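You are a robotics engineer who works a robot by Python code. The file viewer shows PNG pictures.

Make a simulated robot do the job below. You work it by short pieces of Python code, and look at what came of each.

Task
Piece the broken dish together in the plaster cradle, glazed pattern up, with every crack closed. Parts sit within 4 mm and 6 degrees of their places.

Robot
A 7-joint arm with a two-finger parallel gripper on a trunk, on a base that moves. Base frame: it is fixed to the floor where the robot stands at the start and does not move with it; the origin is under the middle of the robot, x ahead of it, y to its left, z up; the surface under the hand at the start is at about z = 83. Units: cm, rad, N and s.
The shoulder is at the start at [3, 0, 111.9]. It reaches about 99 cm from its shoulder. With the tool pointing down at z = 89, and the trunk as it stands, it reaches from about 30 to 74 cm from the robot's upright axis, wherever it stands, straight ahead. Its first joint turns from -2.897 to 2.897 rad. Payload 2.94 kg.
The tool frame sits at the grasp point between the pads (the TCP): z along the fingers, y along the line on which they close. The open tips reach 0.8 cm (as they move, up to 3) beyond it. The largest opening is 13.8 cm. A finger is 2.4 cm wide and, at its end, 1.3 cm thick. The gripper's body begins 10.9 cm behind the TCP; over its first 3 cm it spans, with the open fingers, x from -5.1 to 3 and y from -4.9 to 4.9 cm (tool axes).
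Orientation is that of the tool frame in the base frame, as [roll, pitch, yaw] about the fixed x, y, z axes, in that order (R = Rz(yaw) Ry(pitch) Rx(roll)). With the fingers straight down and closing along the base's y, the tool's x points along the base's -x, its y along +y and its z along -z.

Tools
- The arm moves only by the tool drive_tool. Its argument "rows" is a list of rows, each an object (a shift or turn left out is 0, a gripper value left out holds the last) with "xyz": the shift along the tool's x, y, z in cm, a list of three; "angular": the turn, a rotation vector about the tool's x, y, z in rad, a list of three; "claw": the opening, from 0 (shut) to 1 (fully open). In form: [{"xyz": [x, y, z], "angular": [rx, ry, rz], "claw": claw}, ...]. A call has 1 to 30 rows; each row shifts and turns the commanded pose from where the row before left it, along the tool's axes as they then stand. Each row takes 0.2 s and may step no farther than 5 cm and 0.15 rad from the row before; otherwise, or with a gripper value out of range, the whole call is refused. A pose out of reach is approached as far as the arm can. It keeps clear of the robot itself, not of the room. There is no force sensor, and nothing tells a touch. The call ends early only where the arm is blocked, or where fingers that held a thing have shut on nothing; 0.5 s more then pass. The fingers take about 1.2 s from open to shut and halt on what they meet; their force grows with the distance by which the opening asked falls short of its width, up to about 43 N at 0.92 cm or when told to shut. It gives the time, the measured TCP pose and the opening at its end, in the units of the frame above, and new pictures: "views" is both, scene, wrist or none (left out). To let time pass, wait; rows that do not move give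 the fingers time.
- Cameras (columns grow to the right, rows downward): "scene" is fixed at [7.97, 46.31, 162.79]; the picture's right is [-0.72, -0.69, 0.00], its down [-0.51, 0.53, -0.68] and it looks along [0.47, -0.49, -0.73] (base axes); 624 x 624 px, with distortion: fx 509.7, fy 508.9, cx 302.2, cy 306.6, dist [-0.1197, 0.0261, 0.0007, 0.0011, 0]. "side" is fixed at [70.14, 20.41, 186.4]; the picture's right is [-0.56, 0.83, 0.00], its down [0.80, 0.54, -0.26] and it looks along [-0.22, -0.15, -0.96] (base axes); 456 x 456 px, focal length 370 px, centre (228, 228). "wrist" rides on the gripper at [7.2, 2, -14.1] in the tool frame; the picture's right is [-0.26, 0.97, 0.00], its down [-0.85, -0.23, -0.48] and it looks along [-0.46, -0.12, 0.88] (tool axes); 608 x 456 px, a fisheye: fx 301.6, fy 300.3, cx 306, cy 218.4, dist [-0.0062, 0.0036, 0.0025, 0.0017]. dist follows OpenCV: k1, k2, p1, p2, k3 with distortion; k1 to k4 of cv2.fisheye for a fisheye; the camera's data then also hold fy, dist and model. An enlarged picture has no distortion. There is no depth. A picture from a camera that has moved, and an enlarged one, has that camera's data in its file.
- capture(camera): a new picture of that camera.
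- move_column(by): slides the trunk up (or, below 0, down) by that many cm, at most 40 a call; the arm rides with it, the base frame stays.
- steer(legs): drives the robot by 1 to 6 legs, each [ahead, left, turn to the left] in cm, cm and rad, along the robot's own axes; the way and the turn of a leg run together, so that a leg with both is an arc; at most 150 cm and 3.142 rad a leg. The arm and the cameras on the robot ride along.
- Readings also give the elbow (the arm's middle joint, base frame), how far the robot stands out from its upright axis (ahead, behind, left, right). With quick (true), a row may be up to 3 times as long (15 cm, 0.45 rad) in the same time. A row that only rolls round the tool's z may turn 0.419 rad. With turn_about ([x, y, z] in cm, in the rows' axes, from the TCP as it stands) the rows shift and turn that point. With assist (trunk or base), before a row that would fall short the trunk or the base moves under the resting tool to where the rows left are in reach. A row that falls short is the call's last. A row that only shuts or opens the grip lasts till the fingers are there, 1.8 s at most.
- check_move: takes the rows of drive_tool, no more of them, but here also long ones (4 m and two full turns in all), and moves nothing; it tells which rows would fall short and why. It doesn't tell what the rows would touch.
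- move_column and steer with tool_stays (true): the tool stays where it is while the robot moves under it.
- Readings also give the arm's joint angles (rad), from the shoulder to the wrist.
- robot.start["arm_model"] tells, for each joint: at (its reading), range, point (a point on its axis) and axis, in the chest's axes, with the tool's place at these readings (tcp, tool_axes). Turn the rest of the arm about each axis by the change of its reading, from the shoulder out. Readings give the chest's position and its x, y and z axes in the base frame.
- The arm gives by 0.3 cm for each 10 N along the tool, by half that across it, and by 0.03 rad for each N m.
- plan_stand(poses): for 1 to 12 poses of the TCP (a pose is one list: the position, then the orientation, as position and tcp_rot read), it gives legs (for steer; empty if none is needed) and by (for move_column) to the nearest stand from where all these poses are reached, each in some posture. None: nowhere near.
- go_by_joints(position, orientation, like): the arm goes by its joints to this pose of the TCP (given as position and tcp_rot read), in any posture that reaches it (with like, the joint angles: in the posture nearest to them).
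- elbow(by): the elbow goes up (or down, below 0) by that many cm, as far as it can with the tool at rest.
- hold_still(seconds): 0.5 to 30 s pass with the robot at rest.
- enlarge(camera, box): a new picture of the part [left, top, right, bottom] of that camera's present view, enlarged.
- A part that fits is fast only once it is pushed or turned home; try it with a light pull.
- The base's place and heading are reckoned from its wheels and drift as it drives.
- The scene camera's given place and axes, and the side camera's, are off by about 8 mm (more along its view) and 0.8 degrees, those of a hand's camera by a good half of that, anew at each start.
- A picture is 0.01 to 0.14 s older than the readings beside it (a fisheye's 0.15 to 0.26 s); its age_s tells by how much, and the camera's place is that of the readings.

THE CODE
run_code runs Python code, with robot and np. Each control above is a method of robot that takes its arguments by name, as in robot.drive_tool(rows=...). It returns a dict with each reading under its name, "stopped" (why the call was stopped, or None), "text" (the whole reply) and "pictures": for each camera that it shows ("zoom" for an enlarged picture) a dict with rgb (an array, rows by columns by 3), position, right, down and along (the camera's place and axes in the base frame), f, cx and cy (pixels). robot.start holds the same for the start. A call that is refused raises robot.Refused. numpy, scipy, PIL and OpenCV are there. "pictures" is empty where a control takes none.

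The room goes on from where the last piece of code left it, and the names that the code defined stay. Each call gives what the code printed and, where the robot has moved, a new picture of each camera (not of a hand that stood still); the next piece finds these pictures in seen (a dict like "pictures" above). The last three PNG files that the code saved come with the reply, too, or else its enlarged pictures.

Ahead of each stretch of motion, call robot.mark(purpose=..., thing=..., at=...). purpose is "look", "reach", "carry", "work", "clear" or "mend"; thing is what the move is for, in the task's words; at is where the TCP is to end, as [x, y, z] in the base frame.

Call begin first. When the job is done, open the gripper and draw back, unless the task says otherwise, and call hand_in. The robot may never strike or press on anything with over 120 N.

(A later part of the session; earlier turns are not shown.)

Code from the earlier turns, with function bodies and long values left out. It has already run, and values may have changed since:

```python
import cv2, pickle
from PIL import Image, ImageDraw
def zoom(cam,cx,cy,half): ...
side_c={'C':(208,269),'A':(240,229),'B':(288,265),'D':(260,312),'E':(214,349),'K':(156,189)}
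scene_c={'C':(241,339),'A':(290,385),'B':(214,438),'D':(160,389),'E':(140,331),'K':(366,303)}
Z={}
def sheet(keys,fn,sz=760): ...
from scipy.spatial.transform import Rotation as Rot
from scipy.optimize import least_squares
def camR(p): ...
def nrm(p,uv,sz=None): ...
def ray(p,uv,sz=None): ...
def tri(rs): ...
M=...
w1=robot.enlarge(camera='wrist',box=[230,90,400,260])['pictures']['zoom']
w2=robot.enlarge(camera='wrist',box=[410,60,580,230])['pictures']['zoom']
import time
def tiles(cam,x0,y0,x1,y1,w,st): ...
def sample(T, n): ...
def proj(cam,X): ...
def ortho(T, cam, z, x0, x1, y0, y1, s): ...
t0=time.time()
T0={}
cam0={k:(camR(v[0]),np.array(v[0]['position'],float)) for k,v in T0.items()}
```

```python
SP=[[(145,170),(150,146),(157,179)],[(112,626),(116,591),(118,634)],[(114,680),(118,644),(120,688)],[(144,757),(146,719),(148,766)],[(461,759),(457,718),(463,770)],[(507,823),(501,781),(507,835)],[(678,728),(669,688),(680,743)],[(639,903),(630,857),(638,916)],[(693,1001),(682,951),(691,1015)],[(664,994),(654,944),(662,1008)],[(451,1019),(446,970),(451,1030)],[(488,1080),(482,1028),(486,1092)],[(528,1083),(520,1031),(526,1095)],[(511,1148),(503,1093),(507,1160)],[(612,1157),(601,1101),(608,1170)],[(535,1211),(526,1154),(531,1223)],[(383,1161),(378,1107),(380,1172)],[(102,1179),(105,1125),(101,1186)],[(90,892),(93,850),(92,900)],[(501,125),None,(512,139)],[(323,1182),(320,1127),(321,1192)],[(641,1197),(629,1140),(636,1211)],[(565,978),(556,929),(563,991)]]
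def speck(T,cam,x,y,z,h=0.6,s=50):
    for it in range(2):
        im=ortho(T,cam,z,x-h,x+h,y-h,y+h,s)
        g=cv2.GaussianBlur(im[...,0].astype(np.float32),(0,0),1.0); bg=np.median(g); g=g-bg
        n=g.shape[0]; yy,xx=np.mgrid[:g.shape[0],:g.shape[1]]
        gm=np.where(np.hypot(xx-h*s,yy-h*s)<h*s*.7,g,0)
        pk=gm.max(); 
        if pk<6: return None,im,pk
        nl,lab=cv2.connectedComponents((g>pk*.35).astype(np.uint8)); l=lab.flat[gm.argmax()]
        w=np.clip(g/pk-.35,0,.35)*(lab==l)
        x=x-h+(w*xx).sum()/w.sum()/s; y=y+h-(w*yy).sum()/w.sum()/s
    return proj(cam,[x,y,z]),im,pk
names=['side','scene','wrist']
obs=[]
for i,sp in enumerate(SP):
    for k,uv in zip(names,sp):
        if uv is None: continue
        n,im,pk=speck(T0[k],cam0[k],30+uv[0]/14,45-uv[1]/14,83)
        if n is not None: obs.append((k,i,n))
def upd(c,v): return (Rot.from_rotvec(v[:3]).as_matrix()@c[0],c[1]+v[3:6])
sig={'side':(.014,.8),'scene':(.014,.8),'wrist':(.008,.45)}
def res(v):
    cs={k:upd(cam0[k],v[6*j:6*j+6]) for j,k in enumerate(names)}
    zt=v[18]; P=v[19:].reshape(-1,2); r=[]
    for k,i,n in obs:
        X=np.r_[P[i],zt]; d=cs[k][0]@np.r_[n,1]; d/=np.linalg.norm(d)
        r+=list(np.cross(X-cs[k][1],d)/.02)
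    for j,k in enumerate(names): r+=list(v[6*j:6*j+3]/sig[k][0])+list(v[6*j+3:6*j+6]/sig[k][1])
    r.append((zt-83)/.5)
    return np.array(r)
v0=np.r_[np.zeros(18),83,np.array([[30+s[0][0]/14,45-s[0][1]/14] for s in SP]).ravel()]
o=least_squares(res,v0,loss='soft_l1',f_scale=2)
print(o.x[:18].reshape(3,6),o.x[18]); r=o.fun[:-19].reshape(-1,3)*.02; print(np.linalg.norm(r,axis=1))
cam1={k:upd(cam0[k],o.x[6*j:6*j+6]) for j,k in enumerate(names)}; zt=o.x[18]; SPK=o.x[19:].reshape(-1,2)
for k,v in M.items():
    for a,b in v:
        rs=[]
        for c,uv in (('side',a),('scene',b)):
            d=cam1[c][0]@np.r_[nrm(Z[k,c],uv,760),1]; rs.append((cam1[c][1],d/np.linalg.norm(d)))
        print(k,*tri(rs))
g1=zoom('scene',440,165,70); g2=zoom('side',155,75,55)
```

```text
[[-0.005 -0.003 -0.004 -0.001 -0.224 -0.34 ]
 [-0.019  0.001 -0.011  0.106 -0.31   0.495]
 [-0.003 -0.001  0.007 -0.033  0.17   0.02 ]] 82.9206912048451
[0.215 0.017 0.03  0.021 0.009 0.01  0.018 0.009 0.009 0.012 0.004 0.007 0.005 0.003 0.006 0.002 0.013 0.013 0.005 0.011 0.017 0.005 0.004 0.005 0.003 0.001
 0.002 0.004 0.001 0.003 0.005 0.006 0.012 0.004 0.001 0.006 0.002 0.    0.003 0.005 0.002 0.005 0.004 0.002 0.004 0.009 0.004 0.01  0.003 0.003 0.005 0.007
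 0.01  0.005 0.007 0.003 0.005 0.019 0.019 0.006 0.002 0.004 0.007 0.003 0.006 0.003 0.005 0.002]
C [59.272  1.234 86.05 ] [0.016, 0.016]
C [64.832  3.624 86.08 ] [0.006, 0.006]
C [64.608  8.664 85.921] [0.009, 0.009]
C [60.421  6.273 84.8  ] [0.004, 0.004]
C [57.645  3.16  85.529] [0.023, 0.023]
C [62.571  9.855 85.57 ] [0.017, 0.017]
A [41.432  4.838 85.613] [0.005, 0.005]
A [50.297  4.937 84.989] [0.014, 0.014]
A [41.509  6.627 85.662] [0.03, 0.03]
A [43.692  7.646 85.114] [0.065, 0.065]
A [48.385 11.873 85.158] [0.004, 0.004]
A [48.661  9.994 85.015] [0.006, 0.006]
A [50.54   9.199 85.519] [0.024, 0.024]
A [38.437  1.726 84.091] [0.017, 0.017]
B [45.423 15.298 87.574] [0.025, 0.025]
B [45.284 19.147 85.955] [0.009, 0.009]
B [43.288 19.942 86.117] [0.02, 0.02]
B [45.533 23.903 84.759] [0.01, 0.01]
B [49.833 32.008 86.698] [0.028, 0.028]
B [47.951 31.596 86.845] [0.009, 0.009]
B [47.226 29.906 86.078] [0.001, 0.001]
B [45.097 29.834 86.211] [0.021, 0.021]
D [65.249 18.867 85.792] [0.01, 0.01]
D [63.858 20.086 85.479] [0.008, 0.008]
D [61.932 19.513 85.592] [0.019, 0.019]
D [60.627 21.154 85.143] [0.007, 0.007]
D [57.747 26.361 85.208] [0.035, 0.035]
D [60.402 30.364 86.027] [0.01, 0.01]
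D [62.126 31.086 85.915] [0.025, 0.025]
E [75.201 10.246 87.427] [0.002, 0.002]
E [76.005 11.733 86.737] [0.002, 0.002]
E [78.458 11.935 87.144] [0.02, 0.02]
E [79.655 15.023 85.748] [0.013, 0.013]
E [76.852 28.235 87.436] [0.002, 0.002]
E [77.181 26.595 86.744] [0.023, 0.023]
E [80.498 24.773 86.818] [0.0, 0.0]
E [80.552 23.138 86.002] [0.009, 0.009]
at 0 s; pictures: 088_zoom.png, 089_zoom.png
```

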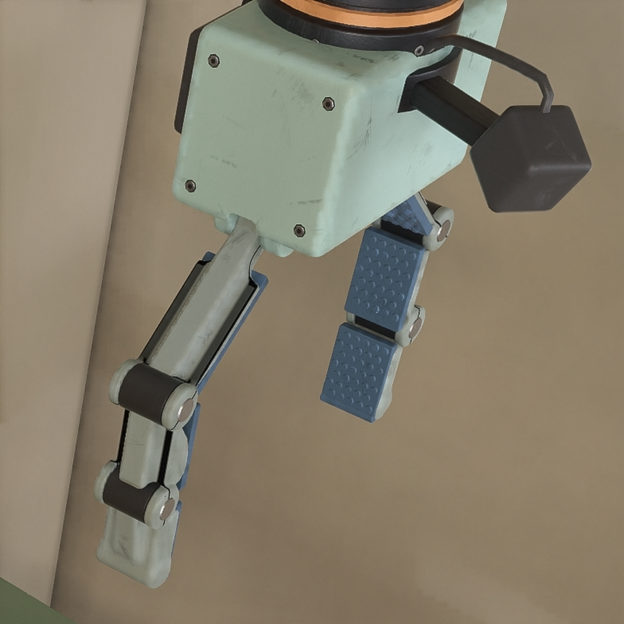

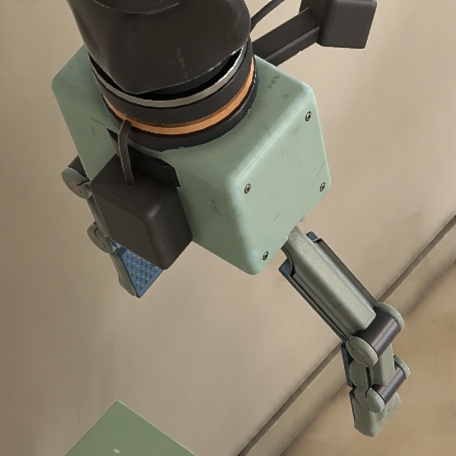

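```python
from scipy import ndimage as ndi
def hit(cam,n,z):
    n=np.atleast_2d(n); d=np.c_[n,np.ones(len(n))]@cam[0].T; return cam[1]+d*((z-cam[1][2])/d[:,2:3])
KP={'in':{'side':[(390,89),(668,345),(355,633),(84,378),(585,163),(165,173)],'scene':[(365,127),(669,350),(405,534),(94,315)],'wrist':[(290,168),(465,330),(290,495),(119,325)]},
'out':{'side':[(390,69),(355,655),(62,378),(690,345)],'scene':[(365,114),(689,350),(405,550),(73,315)],'wrist':[(290,154),(478,330),(290,505),(106,325)]},
'bot':{'side':[(403,302),(498,392),(395,492),(297,402)],'scene':[(360,326),(468,405),(378,470),(269,392)],'wrist':[(291,265),(349,320),(291,377),(233,320)]}}
Kc={}
for nm,dd in KP.items():
    N={c:(nrm(Z['K',c],v,760) if c!='wrist' else nrm(w1,v)) for c,v in dd.items()}
    f=lambda v:np.concatenate([np.linalg.norm(hit(cam1[c],N[c],v[2])[:,:2]-v[:2],axis=1)-v[3] for c in N])
    o=least_squares(f,[49,-19,87,8]); print(nm,o.x,o.fun); Kc[nm]=o.x
PC={'C':(60,6),'A':(46,8),'B':(47.5,23.5),'D':(62,25),'E':(76,19.5)}
S=40;HW=10
O={}
for k,(x,y) in PC.items():
    for c in ('side','scene'):
        O[k,c]=ortho([Z[k,c]],cam1[c],85.5,x-HW,x+HW,y-HW,y+HW,S)
def classes(im):
    f=cv2.GaussianBlur(im.astype(np.float32),(0,0),1.0)+1; r,g,b=f[...,0],f[...,1],f[...,2]
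    return b/r,g/r
ims=[]
for c in ('side','scene'):
    row=[]
    for k in 'CABDE':
        br,gr=classes(O[k,c]); v=np.zeros(br.shape+(3,),np.uint8)
        v[(br>.6)&(gr>.84)]=(255,255,255); v[br>1.0]=(0,0,255); v[(gr<.7)&(br<1)]=(200,0,0)
        row.append(cv2.resize(v,(400,400),interpolation=cv2.INTER_AREA))
    ims.append(np.hstack(row))
Image.fromarray(np.vstack(ims)).save('seg.png')
```

```text
in [ 49.157 -19.165  87.727   8.31 ] [-0.04   0.01  -0.034 -0.029 -0.059  0.2   -0.018 -0.018  0.03   0.012  0.025  0.027 -0.016 -0.09 ]
out [ 49.154 -19.116  87.749   8.905] [ 0.015 -0.007  0.035  0.002 -0.003 -0.018  0.002 -0.004  0.017 -0.006 -0.003 -0.029]
bot [ 49.161 -19.11   84.532   2.958] [ 0.03  -0.036 -0.015  0.001 -0.03  -0.015  0.016 -0.021  0.023  0.009  0.065 -0.028]
at 0 s; pictures: seg.png
```

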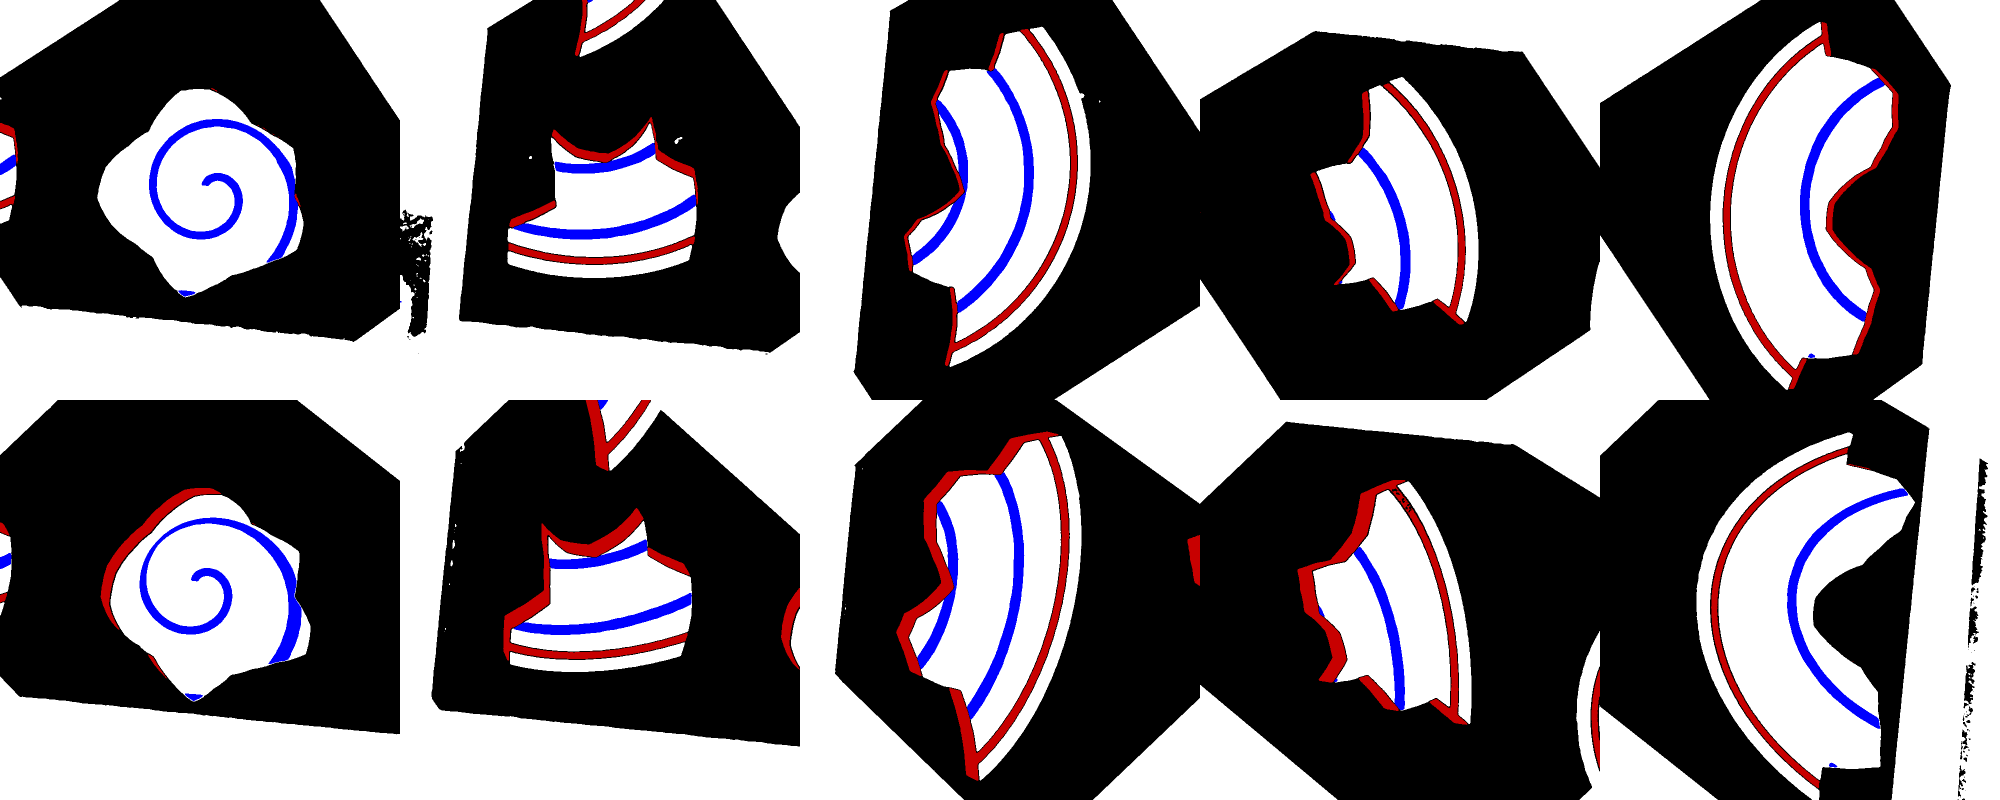

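```python
from scipy.interpolate import CubicSpline, PchipInterpolator
def masks(im,seed):
    br,gr=classes(im)
    blue=br>1.0; red=(gr<.72)&(br<1); white=(br>.6)&(gr>.84)&(gr<1.03)&~blue&(im.sum(-1)>60)
    blue&=(im.sum(-1)>30)
    al=ndi.binary_closing(blue|red|white,iterations=2); al=ndi.binary_opening(al,iterations=2)
    lab,n=ndi.label(al); cnt=np.bincount(lab[250:550,250:550].ravel()); cnt[0]=0
    m=ndi.binary_dilation(ndi.binary_fill_holes(lab==cnt.argmax()),iterations=3)
    return blue&m,red&m,white&m,m
def cont(m,minlen=10):
    cs,_=cv2.findContours(cv2.resize(m.astype(np.uint8),None,fx=3,fy=3,interpolation=cv2.INTER_NEAREST),cv2.RETR_LIST,cv2.CHAIN_APPROX_NONE)
    return [(c[::3,0]+.5)/3-.5 for c in cs if len(c)>minlen*3]
def at(m,p): return m[np.clip(np.round(p[:,1]).astype(int),0,m.shape[0]-1),np.clip(np.round(p[:,0]).astype(int),0,m.shape[1]-1)]
ED={}
for k,(x,y) in PC.items():
    for c in ('side','scene'):
        im=O[k,c]; blue,red,white,m=masks(im,None)
        ton=lambda p:proj(cam1[c],np.c_[x-HW+p[:,0]/S,y+HW-p[:,1]/S,np.full(len(p),85.5)])
        Rr=cv2.GaussianBlur(im[...,0].astype(np.float32),(0,0),.8)
        face=ndi.binary_closing(white|blue,iterations=1)
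        disk=cv2.getStructuringElement(cv2.MORPH_ELLIPSE,(31,31))
        cl=cv2.morphologyEx(face.astype(np.uint8),cv2.MORPH_CLOSE,disk)>0
        inner=ndi.binary_erosion(cl,iterations=8)
        pb=np.vstack(cont(blue)); pb=pb[at(inner,pb)]
        e={'blue':ton(pb[::5])}
        if k!='C':
            pr=np.vstack(cont(red)); pr=pr[at(inner,pr)&at(ndi.binary_dilation(white,iterations=3),pr)]; e['brown']=ton(pr[::5])
        pf=np.vstack(cont(face,60)); pf=pf[~at(ndi.binary_erosion(cl,iterations=5),pf)]
        e['edge']=ton(pf[::2]); ED[k,c]=e
C3={}
for k,v in M.items():
    L=[]
    for a,b in v:
        rs=[]
        for c,uv in (('side',a),('scene',b)):
            d=cam1[c][0]@np.r_[nrm(Z[k,c],uv,760),1]; rs.append((cam1[c][1],d/np.linalg.norm(d)))
        L.append(tri(rs)[0])
    C3[k]=np.array(L)
C3['A']=C3['A'][:7]
RK=np.array([0,1.5,2.2,2.7,3.2,4,5.5,7,8.5,10,12.])
def prof(zk): return PchipInterpolator(RK,zk)
def back(pose,cam,n,pf,z0=None):
    R,t=pose; d=np.c_[n,np.ones(len(n))]@cam[0].T; d/=np.linalg.norm(d,axis=1)[:,None]
    s=((85.5 if z0 is None else z0)-cam[1][2])/d[:,2]; o=(cam[1]-t)@R; d=d@R
    for it in range(6):
        q=o+d*s[:,None]; r=np.hypot(q[:,0],q[:,1])+1e-9; rc=np.minimum(r,12)
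        g=q[:,2]-pf(rc); dg=d[:,2]-pf(rc,1)*(q[:,0]*d[:,0]+q[:,1]*d[:,1])/r
        s=s-g/np.minimum(dg,-.15)
    return o+d*s[:,None]
def P6(v): return (Rot.from_rotvec(v[:3]).as_matrix(),np.array(v[3:6]))
def V6(p): return np.r_[Rot.from_matrix(p[0]).as_rotvec(),p[1]]
zk0=np.maximum(0,(RK-2.8)*.6); pf0=prof(zk0)
rimi={'A':(0,1),'B':(0,4),'D':(0,6),'E':(0,4)}
pose={}
for k,(i,j) in rimi.items():
    a,b=C3[k][i],C3[k][j]; tg=(b-a);tg[2]=0;tg/=np.linalg.norm(tg); out=np.cross(tg,[0,0,1])
    if out@((a+b)/2-C3[k].mean(0))<0: out=-out
    pts=hit(cam1['side'],ED[k,'side']['edge'],85); mid=(a+b)/2; mid=mid+out*((pts-mid)@out).max(); mid[2]=84.8
    al=np.radians(31); ex=out*np.cos(al)-np.array([0,0,1])*np.sin(al); ez=out*np.sin(al)+np.array([0,0,1])*np.cos(al)
    R=np.stack([ex,np.cross(ez,ex),ez],1); t=mid-R@np.array([10,0,pf0(10)])
    def f(v):
        p=P6(v); r=[]
        for c in ('side','scene'):
            q=back(p,cam1[c],ED[k,c]['brown'],pf0); r.append(np.abs(np.hypot(q[:,0],q[:,1])-v[6])-.15)
        q=(C3[k]-p[1])@p[0]; r.append(3*(q[:,2]-pf0(np.hypot(q[:,0],q[:,1]))))
        return np.concatenate(r)
    o=least_squares(f,np.r_[V6((R,t)),9.2],loss='soft_l1',f_scale=.1); pose[k]=P6(o.x)
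    q=(C3[k]-pose[k][1])@pose[k][0]
    print(k,o.x,np.std(o.fun),'tilt',np.degrees(np.arccos(pose[k][0][2,2]))); print(np.c_[np.hypot(q[:,0],q[:,1]),np.degrees(np.arctan2(q[:,1],q[:,0])),q[:,2]].T)
```

```text
A [ 0.386  0.481 -1.504 45.805 14.986 86.342  9.446] 0.022404419707148075 tilt 31.981524608924296
[[ 10.146  10.17    8.731   7.256   4.137   5.658   7.042]
 [-27.642  24.24  -31.531 -18.652  37.511  28.865  40.264]
 [  4.439   4.421   3.545   2.683   0.797   1.681   2.646]]
B [ 0.074  0.532 -0.08  40.572 25.461 86.175  9.721] 0.017803391559032652 tilt 30.75705430715609
[[ 10.386   7.383   5.876   5.198  10.419   8.868   7.474   5.996]
 [-67.146 -52.264 -62.903 -12.737  45.405  50.441  42.493  52.872]
 [  4.572   2.759   1.821   1.422   4.511   3.728   2.858   1.908]]
D [-0.059  0.538  0.247 54.606 22.651 86.18   9.669] 0.016488789170643336 tilt 30.91702149227592
[[ 10.355   8.881   7.493   5.984   4.815   8.916  10.351]
 [-37.56  -32.626 -40.479 -29.591  35.63   42.56   37.495]
 [  4.531   3.713   2.779   1.939   1.181   3.69    4.541]]
E [-0.801  0.013  2.911 82.825 18.64  86.115  9.73 ] 0.016351812523475853 tilt 30.72092940284533
[[ 10.417   8.985   7.553   4.684  10.422   9.031   6.274   4.885]
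 [ 62.211  58.486  71.307  58.173 -57.983 -53.208 -68.169 -59.009]
 [  4.669   3.726   2.835   1.151   4.569   3.739   2.04    1.244]]
at 0 s; pictures: none, as the robot has not moved
```

```python
Rz=lambda a:Rot.from_euler('z',a).as_matrix()
pose['C']=(np.eye(3),C3['C'][3].copy())
q=back(pose['C'],cam1['side'],ED['C','side']['blue'],pf0); r=np.hypot(q[:,0],q[:,1]); th=np.arctan2(q[:,1],q[:,0])
best=max(((abs(np.exp(1j*(2*np.pi*r/p+th)).mean()),p,np.angle(np.exp(1j*(2*np.pi*r/p+th)).mean())) for p in np.arange(2,3.5,.01)));print(best)
_,pit,ph=best
for k in 'ABDE':
    q=back(pose[k],cam1['side'],ED[k,'side']['blue'],pf0); r=np.hypot(q[:,0],q[:,1])+(.25 if k=='A' else 0); th=np.arctan2(q[:,1],q[:,0])
    m=np.exp(1j*(2*np.pi*r/pit+th)).mean(); print(k,abs(m),np.degrees(np.angle(m)-ph))
    pose[k]=(pose[k][0]@Rz(np.angle(m)-ph),pose[k][1])
PAIR=[('A',0,'E',0),('A',2,'E',1),('A',3,'E',2),('A',1,'B',0),('A',6,'B',1),('A',5,'B',2),('B',4,'D',0),('B',5,'D',1),('B',6,'D',2),('B',7,'D',3),('D',6,'E',4),('D',5,'E',5),('D',4,'E',7)]
KS='CABDE'
def unpack(v):
    ps={k:P6(v[6*i:6*i+6]) for i,k in enumerate(KS)}; zk=np.r_[0,v[30:40]]; return ps,zk,v[40:]
def rblue(q,pp):
    r=np.hypot(q[:,0],q[:,1]); th=np.arctan2(q[:,1],q[:,0])
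    d=np.angle(np.exp(1j*(2*np.pi*(r+pp[5]*(r/10)**2)/pp[0]+th-pp[1])))*pp[0]/2/np.pi
    return (np.abs(d)-pp[2])*(r>.8)
def rbrown(q,pp): return np.abs(np.hypot(q[:,0],q[:,1])-pp[3])-pp[4]
def f(v,wb=1):
    ps,zk,pp=unpack(v); pf=prof(zk); r=[]
    Q={k:(C3[k]-ps[k][1])@ps[k][0] for k in KS}
    for k in KS:
        for c in ('side','scene'):
            r.append(wb*rblue(back(ps[k],cam1[c],ED[k,c]['blue'],pf),pp))
            if k!='C': r.append(rbrown(back(ps[k],cam1[c],ED[k,c]['brown'],pf),pp))
        q=Q[k]; r.append(q[:,2]-pf(np.hypot(q[:,0],q[:,1])))
    for a,i,b,j in PAIR: r.append((Q[a][i]-Q[b][j])*(.5 if wb==1 else 3))
    r.append([v[2]*10, zk[1]*1]); r.append(Q['C'][3]); sl=np.diff(zk)/np.diff(RK); r.append(np.diff(sl)[4:]*1)
    return np.concatenate(r)
v0=np.r_[np.concatenate([V6(pose[k]) for k in KS]),zk0[1:],pit,ph,.2,9.7,.16,0]
o=least_squares(f,v0,args=(.1,),max_nfev=20)
o=least_squares(f,o.x,loss='soft_l1',f_scale=.03,max_nfev=40)
pose,zk,pp=unpack(o.x); pf=prof(zk)
print(zk,np.diff(zk)/np.diff(RK),pp,np.median(np.abs(o.fun)),np.std(o.fun))
Q={k:(C3[k]-pose[k][1])@pose[k][0] for k in KS}
for a,i,b,j in PAIR: print(a,b,Q[a][i],Q[a][i]-Q[b][j],np.hypot(*Q[a][i][:2]))
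for k in KS: print(k,V6(pose[k]),np.degrees(np.arccos(pose[k][0][2,2])))
def unwrap(T,cam,ps,s=45,h=11.5):
    xs=np.arange(-h,h,1/s); X,Y=np.meshgrid(xs,-xs); q=np.stack([X,Y,pf(np.minimum(np.hypot(X,Y),12))],-1)
    return sample(T,proj(cam,q@ps[0].T+ps[1]))
import matplotlib; matplotlib.use('Agg'); import matplotlib.pyplot as plt
plt.figure(figsize=(11,11))
for k,col in zip(KS,'krgbm'):
    for c,mk in (('side','.'),('scene','+')):
        q=back(pose[k],cam1[c],ED[k,c]['edge'],pf); plt.plot(q[:,0],q[:,1],col+mk,ms=2)
        qq=back(pose[k],cam1[c],ED[k,c]['blue'],pf); plt.plot(qq[:,0],qq[:,1],'c.',ms=1)
    plt.text(*q[:,:2].mean(0),k,size=20)
plt.axis('equal');plt.grid();plt.tight_layout();plt.savefig('asm.png');plt.close()
```

```text
(np.float64(0.8932744040858992), np.float64(2.8599999999999817), np.float64(3.0524917411454067))
A 0.8933327366389459 -180.09458990818337
B 0.893201114703407 -268.1442859411683
D 0.8930686717243309 0.865909138231999
E 0.8924185378067742 -88.80686390959643
[ 0.     0.023  0.03  -0.104  0.123  0.667  1.605  2.492  3.389  4.299  5.787] [ 0.015  0.01  -0.268  0.454  0.68   0.625  0.591  0.598  0.607  0.744] [ 2.809  3.133  0.211  9.729  0.14  -0.124] 0.007504315507221734 0.013732073130747834
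A E [-8.898  5.345  4.606] [-0.027 -0.093 -0.07 ] 10.379995260331814
A E [-7.359  5.092  3.726] [-0.027 -0.087 -0.002] 8.948643937552502
A E [-6.952  2.813  2.863] [ 0.027 -0.064  0.031] 7.498961103324856
A B [-9.844 -3.491  4.557] [-0.086  0.088  0.014] 10.444315253532672
A B [-5.965 -4.152  2.818] [0.087 0.09  0.086] 7.267802713122266
A B [-5.403 -2.366  1.863] [-0.046  0.065  0.069] 5.898428907789408
B D [ 7.055 -7.672  4.485] [-0.013 -0.043 -0.049] 10.422888167561279
B D [ 6.555 -5.979  3.703] [-0.054  0.024 -0.018] 8.871770072211936
B D [ 4.775 -5.756  2.833] [-0.066  0.017  0.045] 7.479169563593108
B D [ 4.598 -3.853  1.883] [-0.077 -0.047 -0.069] 5.999476314482323
D E [9.214 4.8   4.567] [ 0.027 -0.136  0.058] 10.389274247611453
D E [7.546 4.814 3.717] [-0.029 -0.11   0.032] 8.951185371861317
D E [4.381 2.091 1.205] [ 0.041 -0.148  0.006] 4.854584760113728
C [ 0.001  0.019  0.    60.398  6.279 84.81 ] 1.0915183836824516
A [ 0.464 -0.405  1.621 45.765 15.315 86.266] 31.42496238495679
B [ 0.481  0.345  1.497 40.578 25.462 86.201] 30.735931390812286
D [-0.014  0.542  0.414 54.555 22.637 86.185] 30.86026261095088
E [-0.435 -0.4    1.47  82.81  18.647 86.145] 30.80990104172583
Traceback (most recent call last):
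  File "code8", line 41, in <module>
    import matplotlib; matplotlib.use('Agg'); import matplotlib.pyplot as plt
    ^^^^^^^^^^^^^^^^^
ModuleNotFoundError: No module named 'matplotlib'
at 0 s; pictures: none, as the robot has not moved
```

```python
def facemask(im):
    br,gr=classes(im); blue=(br>1.0)&(im.sum(-1)>30); white=(br>.6)&(gr>.84)&(gr<1.03)&(im.sum(-1)>60)
    return blue,white,(gr<.75)&(br<1)
US,UH=45,11.5
xs=np.arange(-UH,UH,1/US); UX,UY=np.meshgrid(xs,-xs); UR=np.hypot(UX,UY)
FM={};tex=np.zeros(UX.shape+(3,),np.uint8);OUT={}
for k in KS:
    ms=[]
    for c in ('side','scene'):
        im=unwrap([Z[k,c]],cam1[c],pose[k]); b,w,rd=facemask(im)
        m=ndi.binary_closing(b|w,iterations=2)
        mc=cv2.morphologyEx(m.astype(np.uint8),cv2.MORPH_CLOSE,cv2.getStructuringElement(cv2.MORPH_ELLIPSE,(41,41)))>0
        m=(m|(mc&(abs(UR-pp[3])<.25)))&(UR<10.7)
        lab,n=ndi.label(m); q=back(pose[k],cam1[c],ED[k,c]['blue'],pf); l=np.bincount(at(lab,np.c_[(q[:,0]+UH)*US,(UH-q[:,1])*US])).argmax()
        m=ndi.binary_fill_holes(lab==l); ms.append(m)
        if c=='side': ims=im
    FM[k]=ms[0]&ndi.binary_dilation(ms[1],iterations=3); tex[FM[k]]=ims[FM[k]]
    cc=max(cont(FM[k]),key=len); xy=np.c_[cc[:,0]/US-UH,UH-cc[:,1]/US]; OUT[k]=np.c_[xy,pf(np.hypot(*xy.T))]
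    print(k,FM[k].sum()/US**2,UX[FM[k]].mean(),UY[FM[k]].mean(),np.percentile(np.hypot(*xy.T),[0,90,100]))
v=tex.copy(); v[sum(FM[k].astype(int) for k in KS)>1]=(255,0,255)
for k in KS: cv2.putText(v,k,(int((UX[FM[k]].mean()+UH)*US),int((UH-UY[FM[k]].mean())*US)),0,1.2,(255,0,0),2)
Image.fromarray(v).save('asm.png')
```

```text
C 70.46617283950617 -0.1528015660551419 0.13843656121961992 [4.153 5.298 5.439]
A 40.6158024691358 -7.7517614286505685 0.121413006621018 [ 4.444 10.444 10.462]
B 82.0958024691358 -1.0481648126315373 -6.707831995273281 [ 4.217 10.451 10.485]
D 52.42172839506173 7.430317588911639 -1.2129336205470427 [ 4.339 10.437 10.454]
E 93.40493827160493 0.22120742170170982 6.399928156235241 [ 4.196 10.438 10.455]
at 0 s; pictures: asm.png
```

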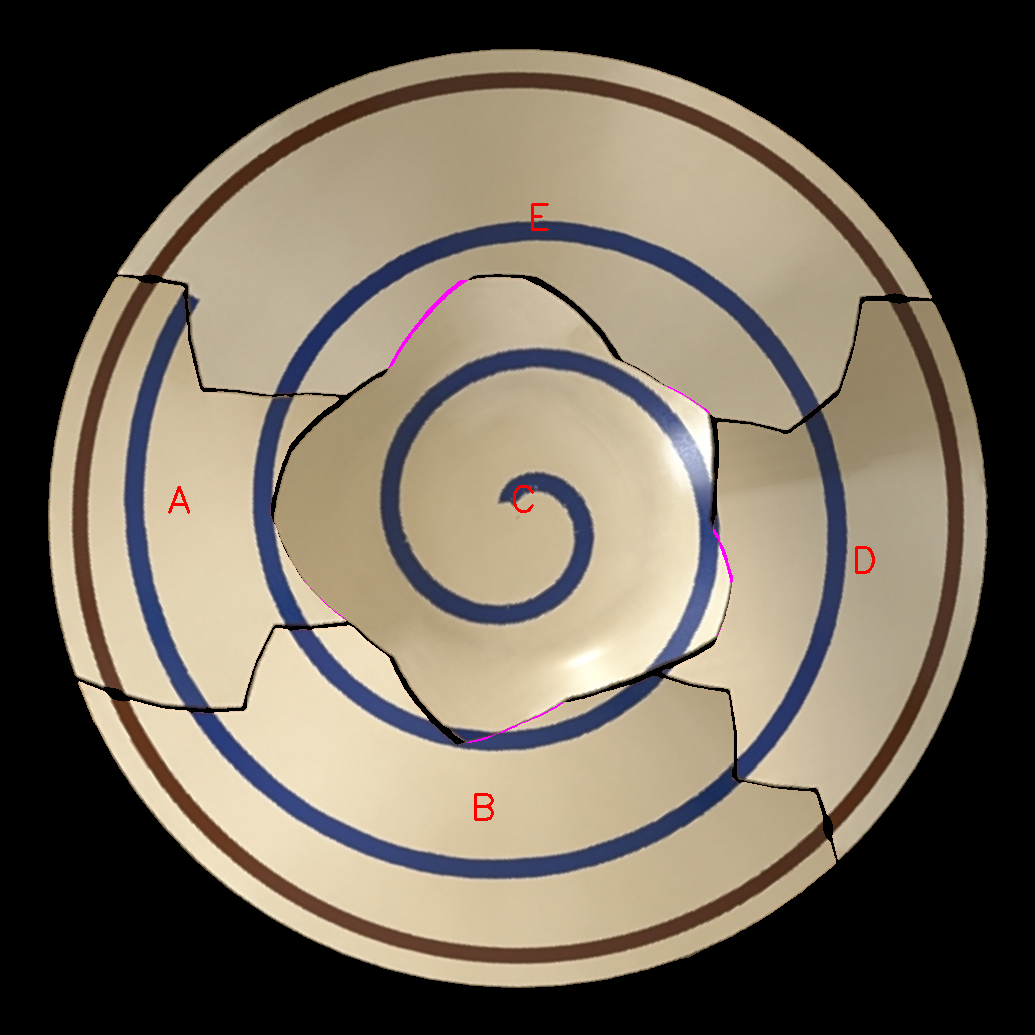

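```python
G={}
G['sc1']=zoom('scene',430,182,52); G['sc2']=zoom('scene',445,125,52)
G['si1']=zoom('side',163,90,38); G['si2']=zoom('side',160,62,38)
G['wl']=zoom('wrist',170,255,50); G['wr']=zoom('wrist',455,195,50)
def grid(L,fn,sz=760,nc=2):
    W=Image.new('RGB',(sz*nc,sz*((len(L)+nc-1)//nc)))
    for i,p in enumerate(L):
        a=p['rgb'] if isinstance(p,dict) else p
        W.paste(Image.fromarray(a).resize((sz,sz),Image.LANCZOS),((i%nc)*sz,(i//nc)*sz))
    W.save(fn)
grid([G['sc1'],G['si1']],'g1.png');grid([G['sc2'],G['si2']],'g2.png');grid([G['wl'],G['wr']],'g3.png')
```

```text
at 0 s; pictures: g1.png, g2.png, g3.png
```

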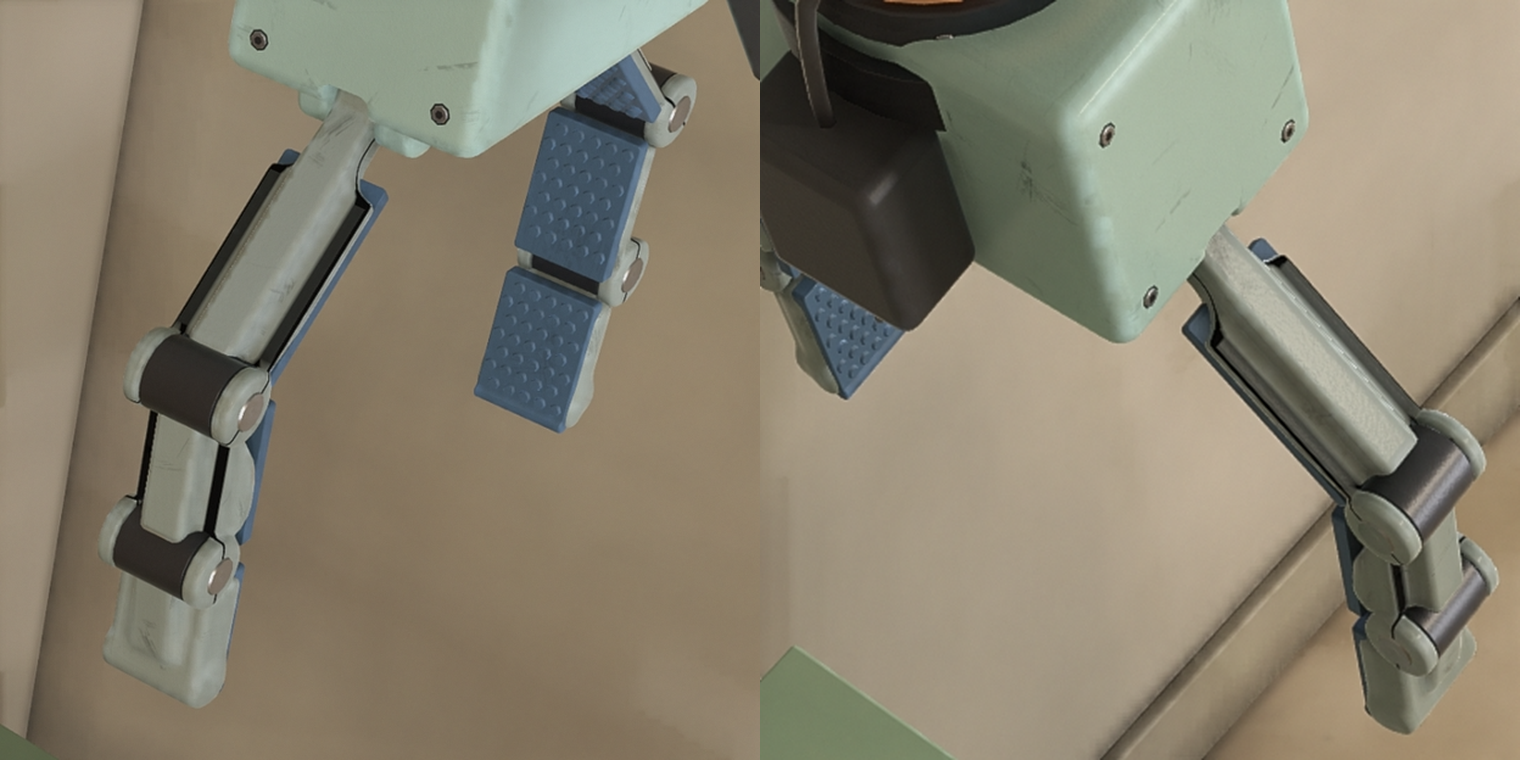

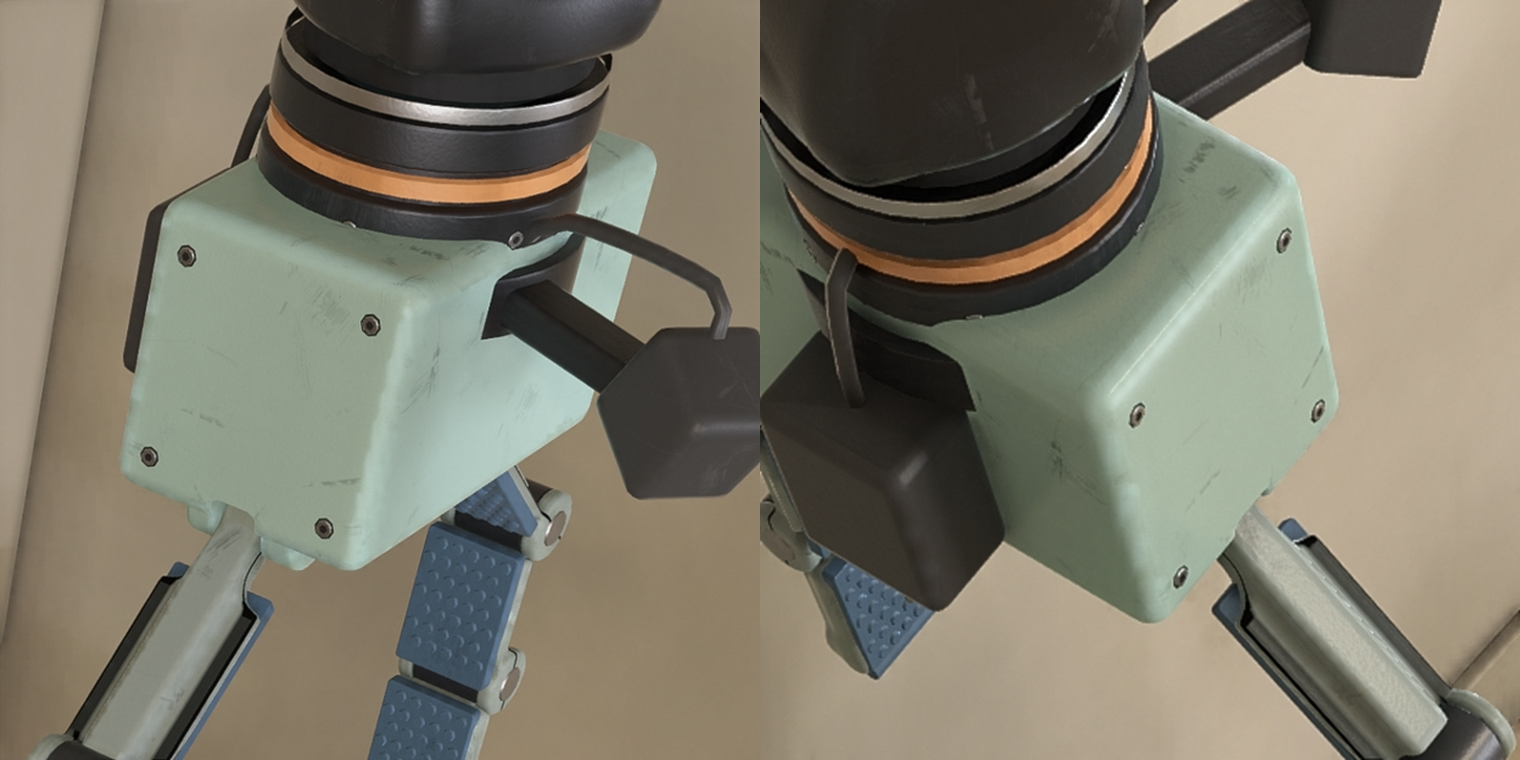

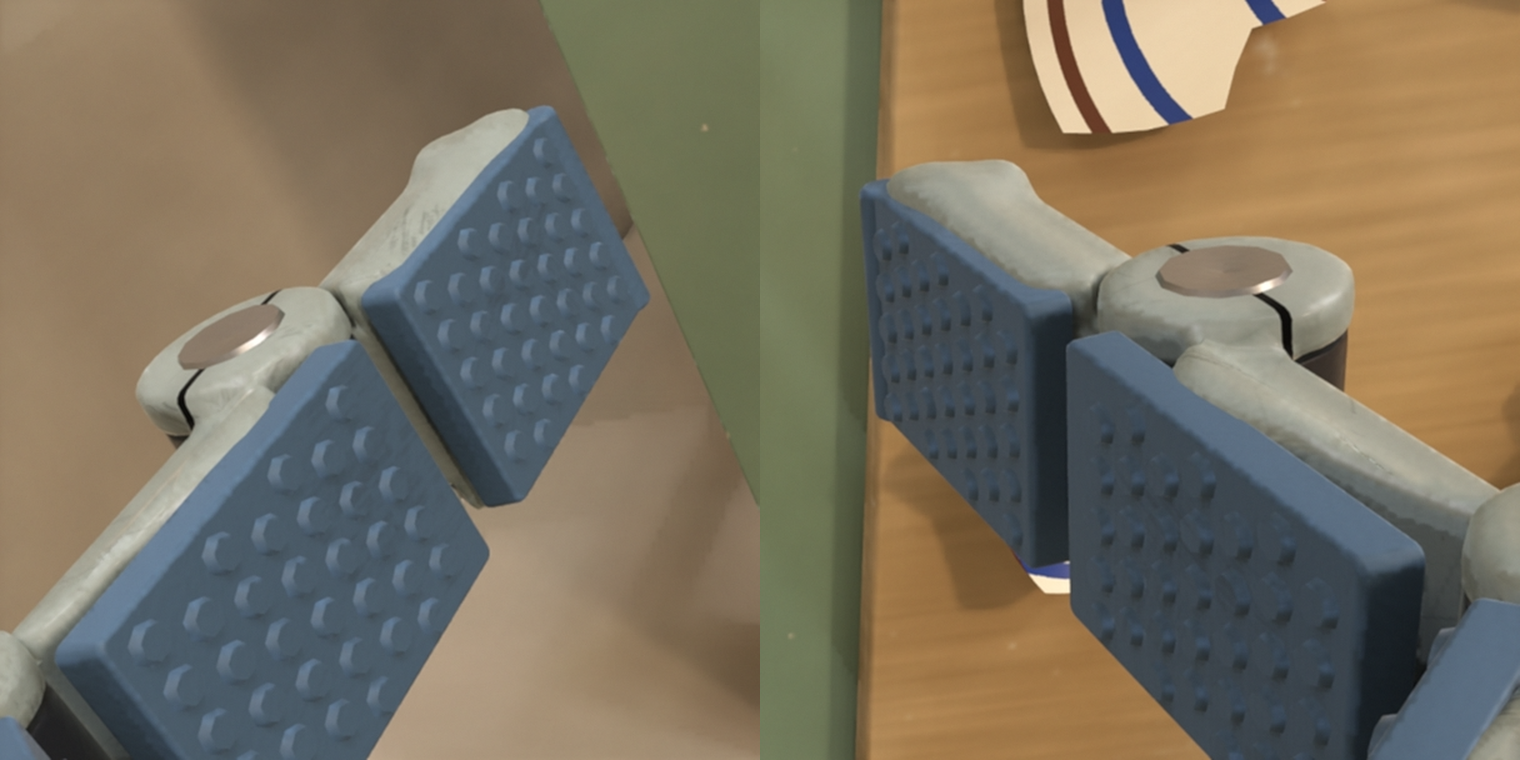

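```python
def rw(cam,p,uv,sz=760):
    d=cam[0]@np.r_[nrm(p,uv,sz),1]; return cam[1],d/np.linalg.norm(d)
sc,si,wr=cam1['scene'],cam1['side'],cam1['wrist']
SCR0=[]
for a,b in [((186,256),(377,415)),((370,325),(524,240)),((149,456),(420,577)),((323,528),(558,410))]:
    x,e=tri([rw(sc,G['sc2'],a),rw(si,G['si2'],b)]); print('screw',x,e); SCR0.append(x)
print('padL tip -x',tri([rw(sc,G['sc1'],(560,433)),rw(wr,G['wl'],(552,106))]))
print('padL tip +x',tri([rw(sc,G['sc1'],(474,394)),rw(wr,G['wl'],(650,298)),rw(si,G['si1'],(86,400))]))
print('padL top -x',tri([rw(sc,G['sc1'],(597,303)),rw(wr,G['wl'],(385,293))]))
print('padL top +x',tri([rw(sc,G['sc1'],(508,270)),rw(wr,G['wl'],(523,501))]))
print('pinL',tri([rw(sc,G['sc1'],(633,276)),rw(wr,G['wl'],(229,336))]))
print('pinR',tri([rw(sc,G['sc1'],(222,577)),rw(wr,G['wr'],(464,268))]))
# crack faces: top corner (known) and bottom corner in the scene picture
for k,i,uv in [('B',5,(127,573)),('B',7,(272,612)),('B',0,(722,172)),('D',5,(255,570)),('D',4,(458,551)),('A',2,(522,482)),('A',4,(179,461)),('B',3,(464,459))]:
    for nm in ('axis','normal'):
        q=Q[k][i]; rr=q[:2]/np.hypot(*q[:2]); dn=np.array([0,0,-1.]) if nm=='axis' else np.r_[rr*.515,-.857]
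        x,e=tri([(C3[k][i],pose[k][0]@dn),rw(sc,Z[k,'scene'],uv)]); print(k,nm,round(np.linalg.norm(x-C3[k][i]),3),e,end=' | ')
    print()
for k in KS:
    q=np.c_[UX[FM[k]],UY[FM[k]],pf(UR[FM[k]])][::20]; print(k,((q-[0,0,.7])@pose[k][0].T+pose[k][1])[:,2].min())
print(robot.plan_stand(poses=[[75,19,86.5,3.14,0,1.57],[49,-19,88,3.14,0,3.14],[48,24,86.5,3.14,0,1.57],[75,19,97,3.14,0,1.57]])['text'])
```

```text
screw [ 41.304 -12.968 133.778] [0.065, 0.065]
screw [ 37.133 -12.959 133.782] [0.067, 0.067]
screw [ 41.308 -12.968 129.616] [0.059, 0.059]
screw [ 37.137 -12.944 129.625] [0.07, 0.07]
padL tip -x (array([ 37.978, -24.405, 116.726]), [0.01, 0.01])
padL tip +x (array([ 40.38 , -24.523, 116.675]), [0.018, 0.055, 0.07])
padL top -x (array([ 37.935, -24.48 , 120.135]), [0.053, 0.053])
padL top +x (array([ 40.29 , -24.494, 120.005]), [0.025, 0.025])
pinL (array([ 37.849, -25.763, 120.34 ]), [0.013, 0.013])
pinR (array([ 37.862,  -9.364, 120.352]), [0.018, 0.018])
B axis 0.653 [0.03, 0.03] | B normal 0.655 [0.143, 0.143] | 
B axis 0.616 [0.012, 0.012] | B normal 0.574 [0.149, 0.149] | 
B axis 0.637 [0.003, 0.003] | B normal 0.71 [0.151, 0.151] | 
D axis 0.638 [0.007, 0.007] | D normal 0.615 [0.156, 0.156] | 
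D axis 0.672 [0.006, 0.006] | D normal 0.666 [0.164, 0.164] | 
A axis 0.691 [0.052, 0.052] | A normal 0.753 [0.13, 0.13] | 
A axis 0.701 [0.032, 0.032] | A normal 1.228 [0.056, 0.056] | 
B axis 0.67 [0.016, 0.016] | B normal 1.233 [0.007, 0.007] | 
C 83.95522430879372
A 84.11417303420762
B 84.1595510104284
D 84.12794700970458
E 84.09720366924925
legs: [[7.5, 15.0, 0.0]]
by: 0.0
at 0 s; pictures: scene, wrist, side
```

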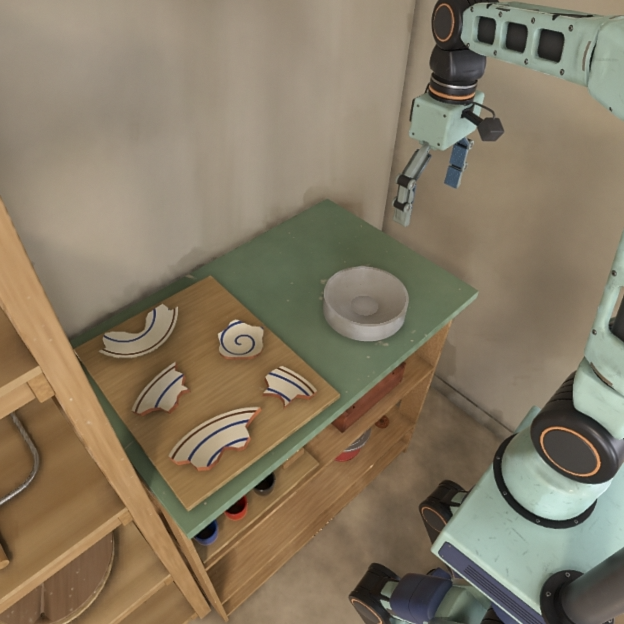

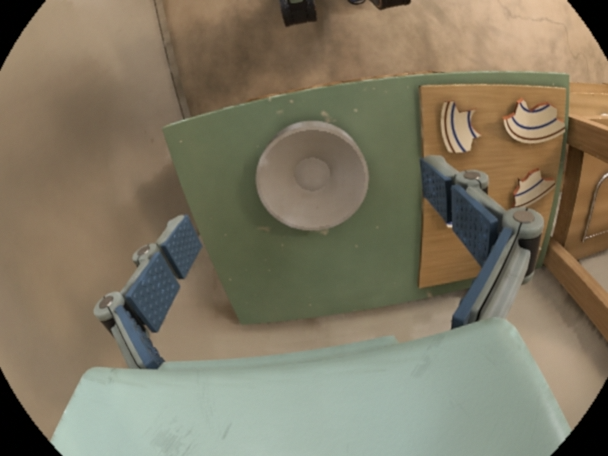

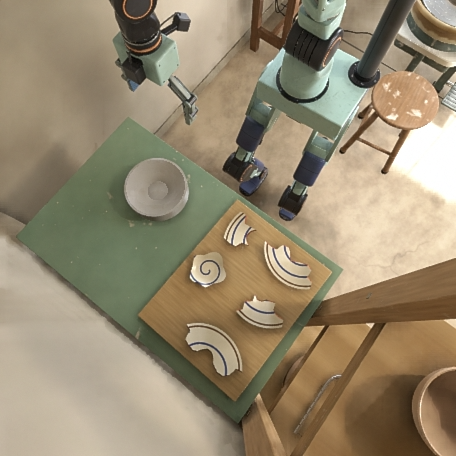

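```python
ex=[]
for a,b in [((186,256),(377,415)),((370,325),(524,240)),((149,456),(420,577)),((323,528),(558,410))]:
    ex.append(({'scene':nrm(G['sc2'],a,760),'side':nrm(G['si2'],b,760)},.02))
ex.append(({'scene':nrm(G['sc1'],(633,276),760),'wrist':nrm(G['wl'],(229,336),760)},.03))
ex.append(({'scene':nrm(G['sc1'],(222,577),760),'wrist':nrm(G['wr'],(464,268),760)},.03))
ex.append(({'scene':nrm(G['sc1'],(474,394),760),'wrist':nrm(G['wl'],(650,298),760),'side':nrm(G['si1'],(86,400),760)},.05))
ex.append(({'scene':nrm(G['sc1'],(560,433),760),'wrist':nrm(G['wl'],(552,106),760)},.05))
for k,v in M.items():
    for a,b in v: ex.append(({'side':nrm(Z[k,'side'],a,760),'scene':nrm(Z[k,'scene'],b,760)},.04))
def rn(cam,n): d=cam[0]@np.r_[n,1]; return cam[1],d/np.linalg.norm(d)
obs2=[o_ for o_ in obs if not(o_[0]=='side' and o_[1]==0)]
def res(v,show=False):
    cs={k:upd(cam0[k],v[6*j:6*j+6]) for j,k in enumerate(names)}
    zt=v[18]; P=v[19:].reshape(-1,2); r=[]
    for k,i,n in obs2:
        o_,d=rn(cs[k],n); r+=list(np.cross(np.r_[P[i],zt]-o_,d)/.01)
    XX=[]
    for e,sg in ex:
        rs=[rn(cs[c],n) for c,n in e.items()]; x,er=tri(rs); XX.append(x)
        if show and len(XX)<9: print(x,er)
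        for o_,d in rs: r+=list(np.cross(x-o_,d)/sg)
    for j,k in enumerate(names): r+=list(v[6*j:6*j+3]/sig[k][0])+list(v[6*j+3:6*j+6]/sig[k][1])
    XX=np.array(XX)
    r+=[(zt-83)/.4,(XX[:4,0].mean()-39.5)/.15,(XX[4:6,1].mean()+17.6)/.15,(XX[6:8,2].mean()-116.95)/.15]
    return XX if show else np.array(r)
o=least_squares(res,np.r_[np.zeros(18),83,SPK.ravel()],max_nfev=15)
XX=res(o.x,True); print(o.x[:18].reshape(3,6),o.x[18],np.std(o.fun))
camold=cam1
cam1={k:upd(cam0[k],o.x[6*j:6*j+6]) for j,k in enumerate(names)}; zt=o.x[18]; SPK=o.x[19:].reshape(-1,2)
sc,si,wr=cam1['scene'],cam1['side'],cam1['wrist']
i=8
for k,v in M.items(): C3[k]=XX[i:i+len(v)]; i+=len(v)
print('board corner',C3['A'][7]); C3['A']=C3['A'][:7]
```

```text
[ 41.535 -12.863 133.97 ] [0.0, 0.0]
[ 37.366 -12.854 133.977] [0.003, 0.003]
[ 41.54  -12.875 129.811] [0.003, 0.003]
[ 37.371 -12.852 129.822] [0.009, 0.009]
[ 38.121 -25.843 120.512] [0.0, 0.0]
[ 38.106  -9.378 120.553] [0.002, 0.002]
[ 40.616 -24.504 116.886] [0.008, 0.01, 0.007]
[ 38.236 -24.463 116.906] [0.001, 0.001]
[[-0.008 -0.002 -0.004  0.265  0.096 -0.36 ]
 [-0.02   0.001 -0.011  0.342 -0.28   0.68 ]
 [-0.004  0.001  0.007  0.232  0.153  0.256]] 83.10089181100207 0.24761066562378836
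board corner [38.66   1.676 84.227]
at 0 s; pictures: none, as the robot has not moved
```

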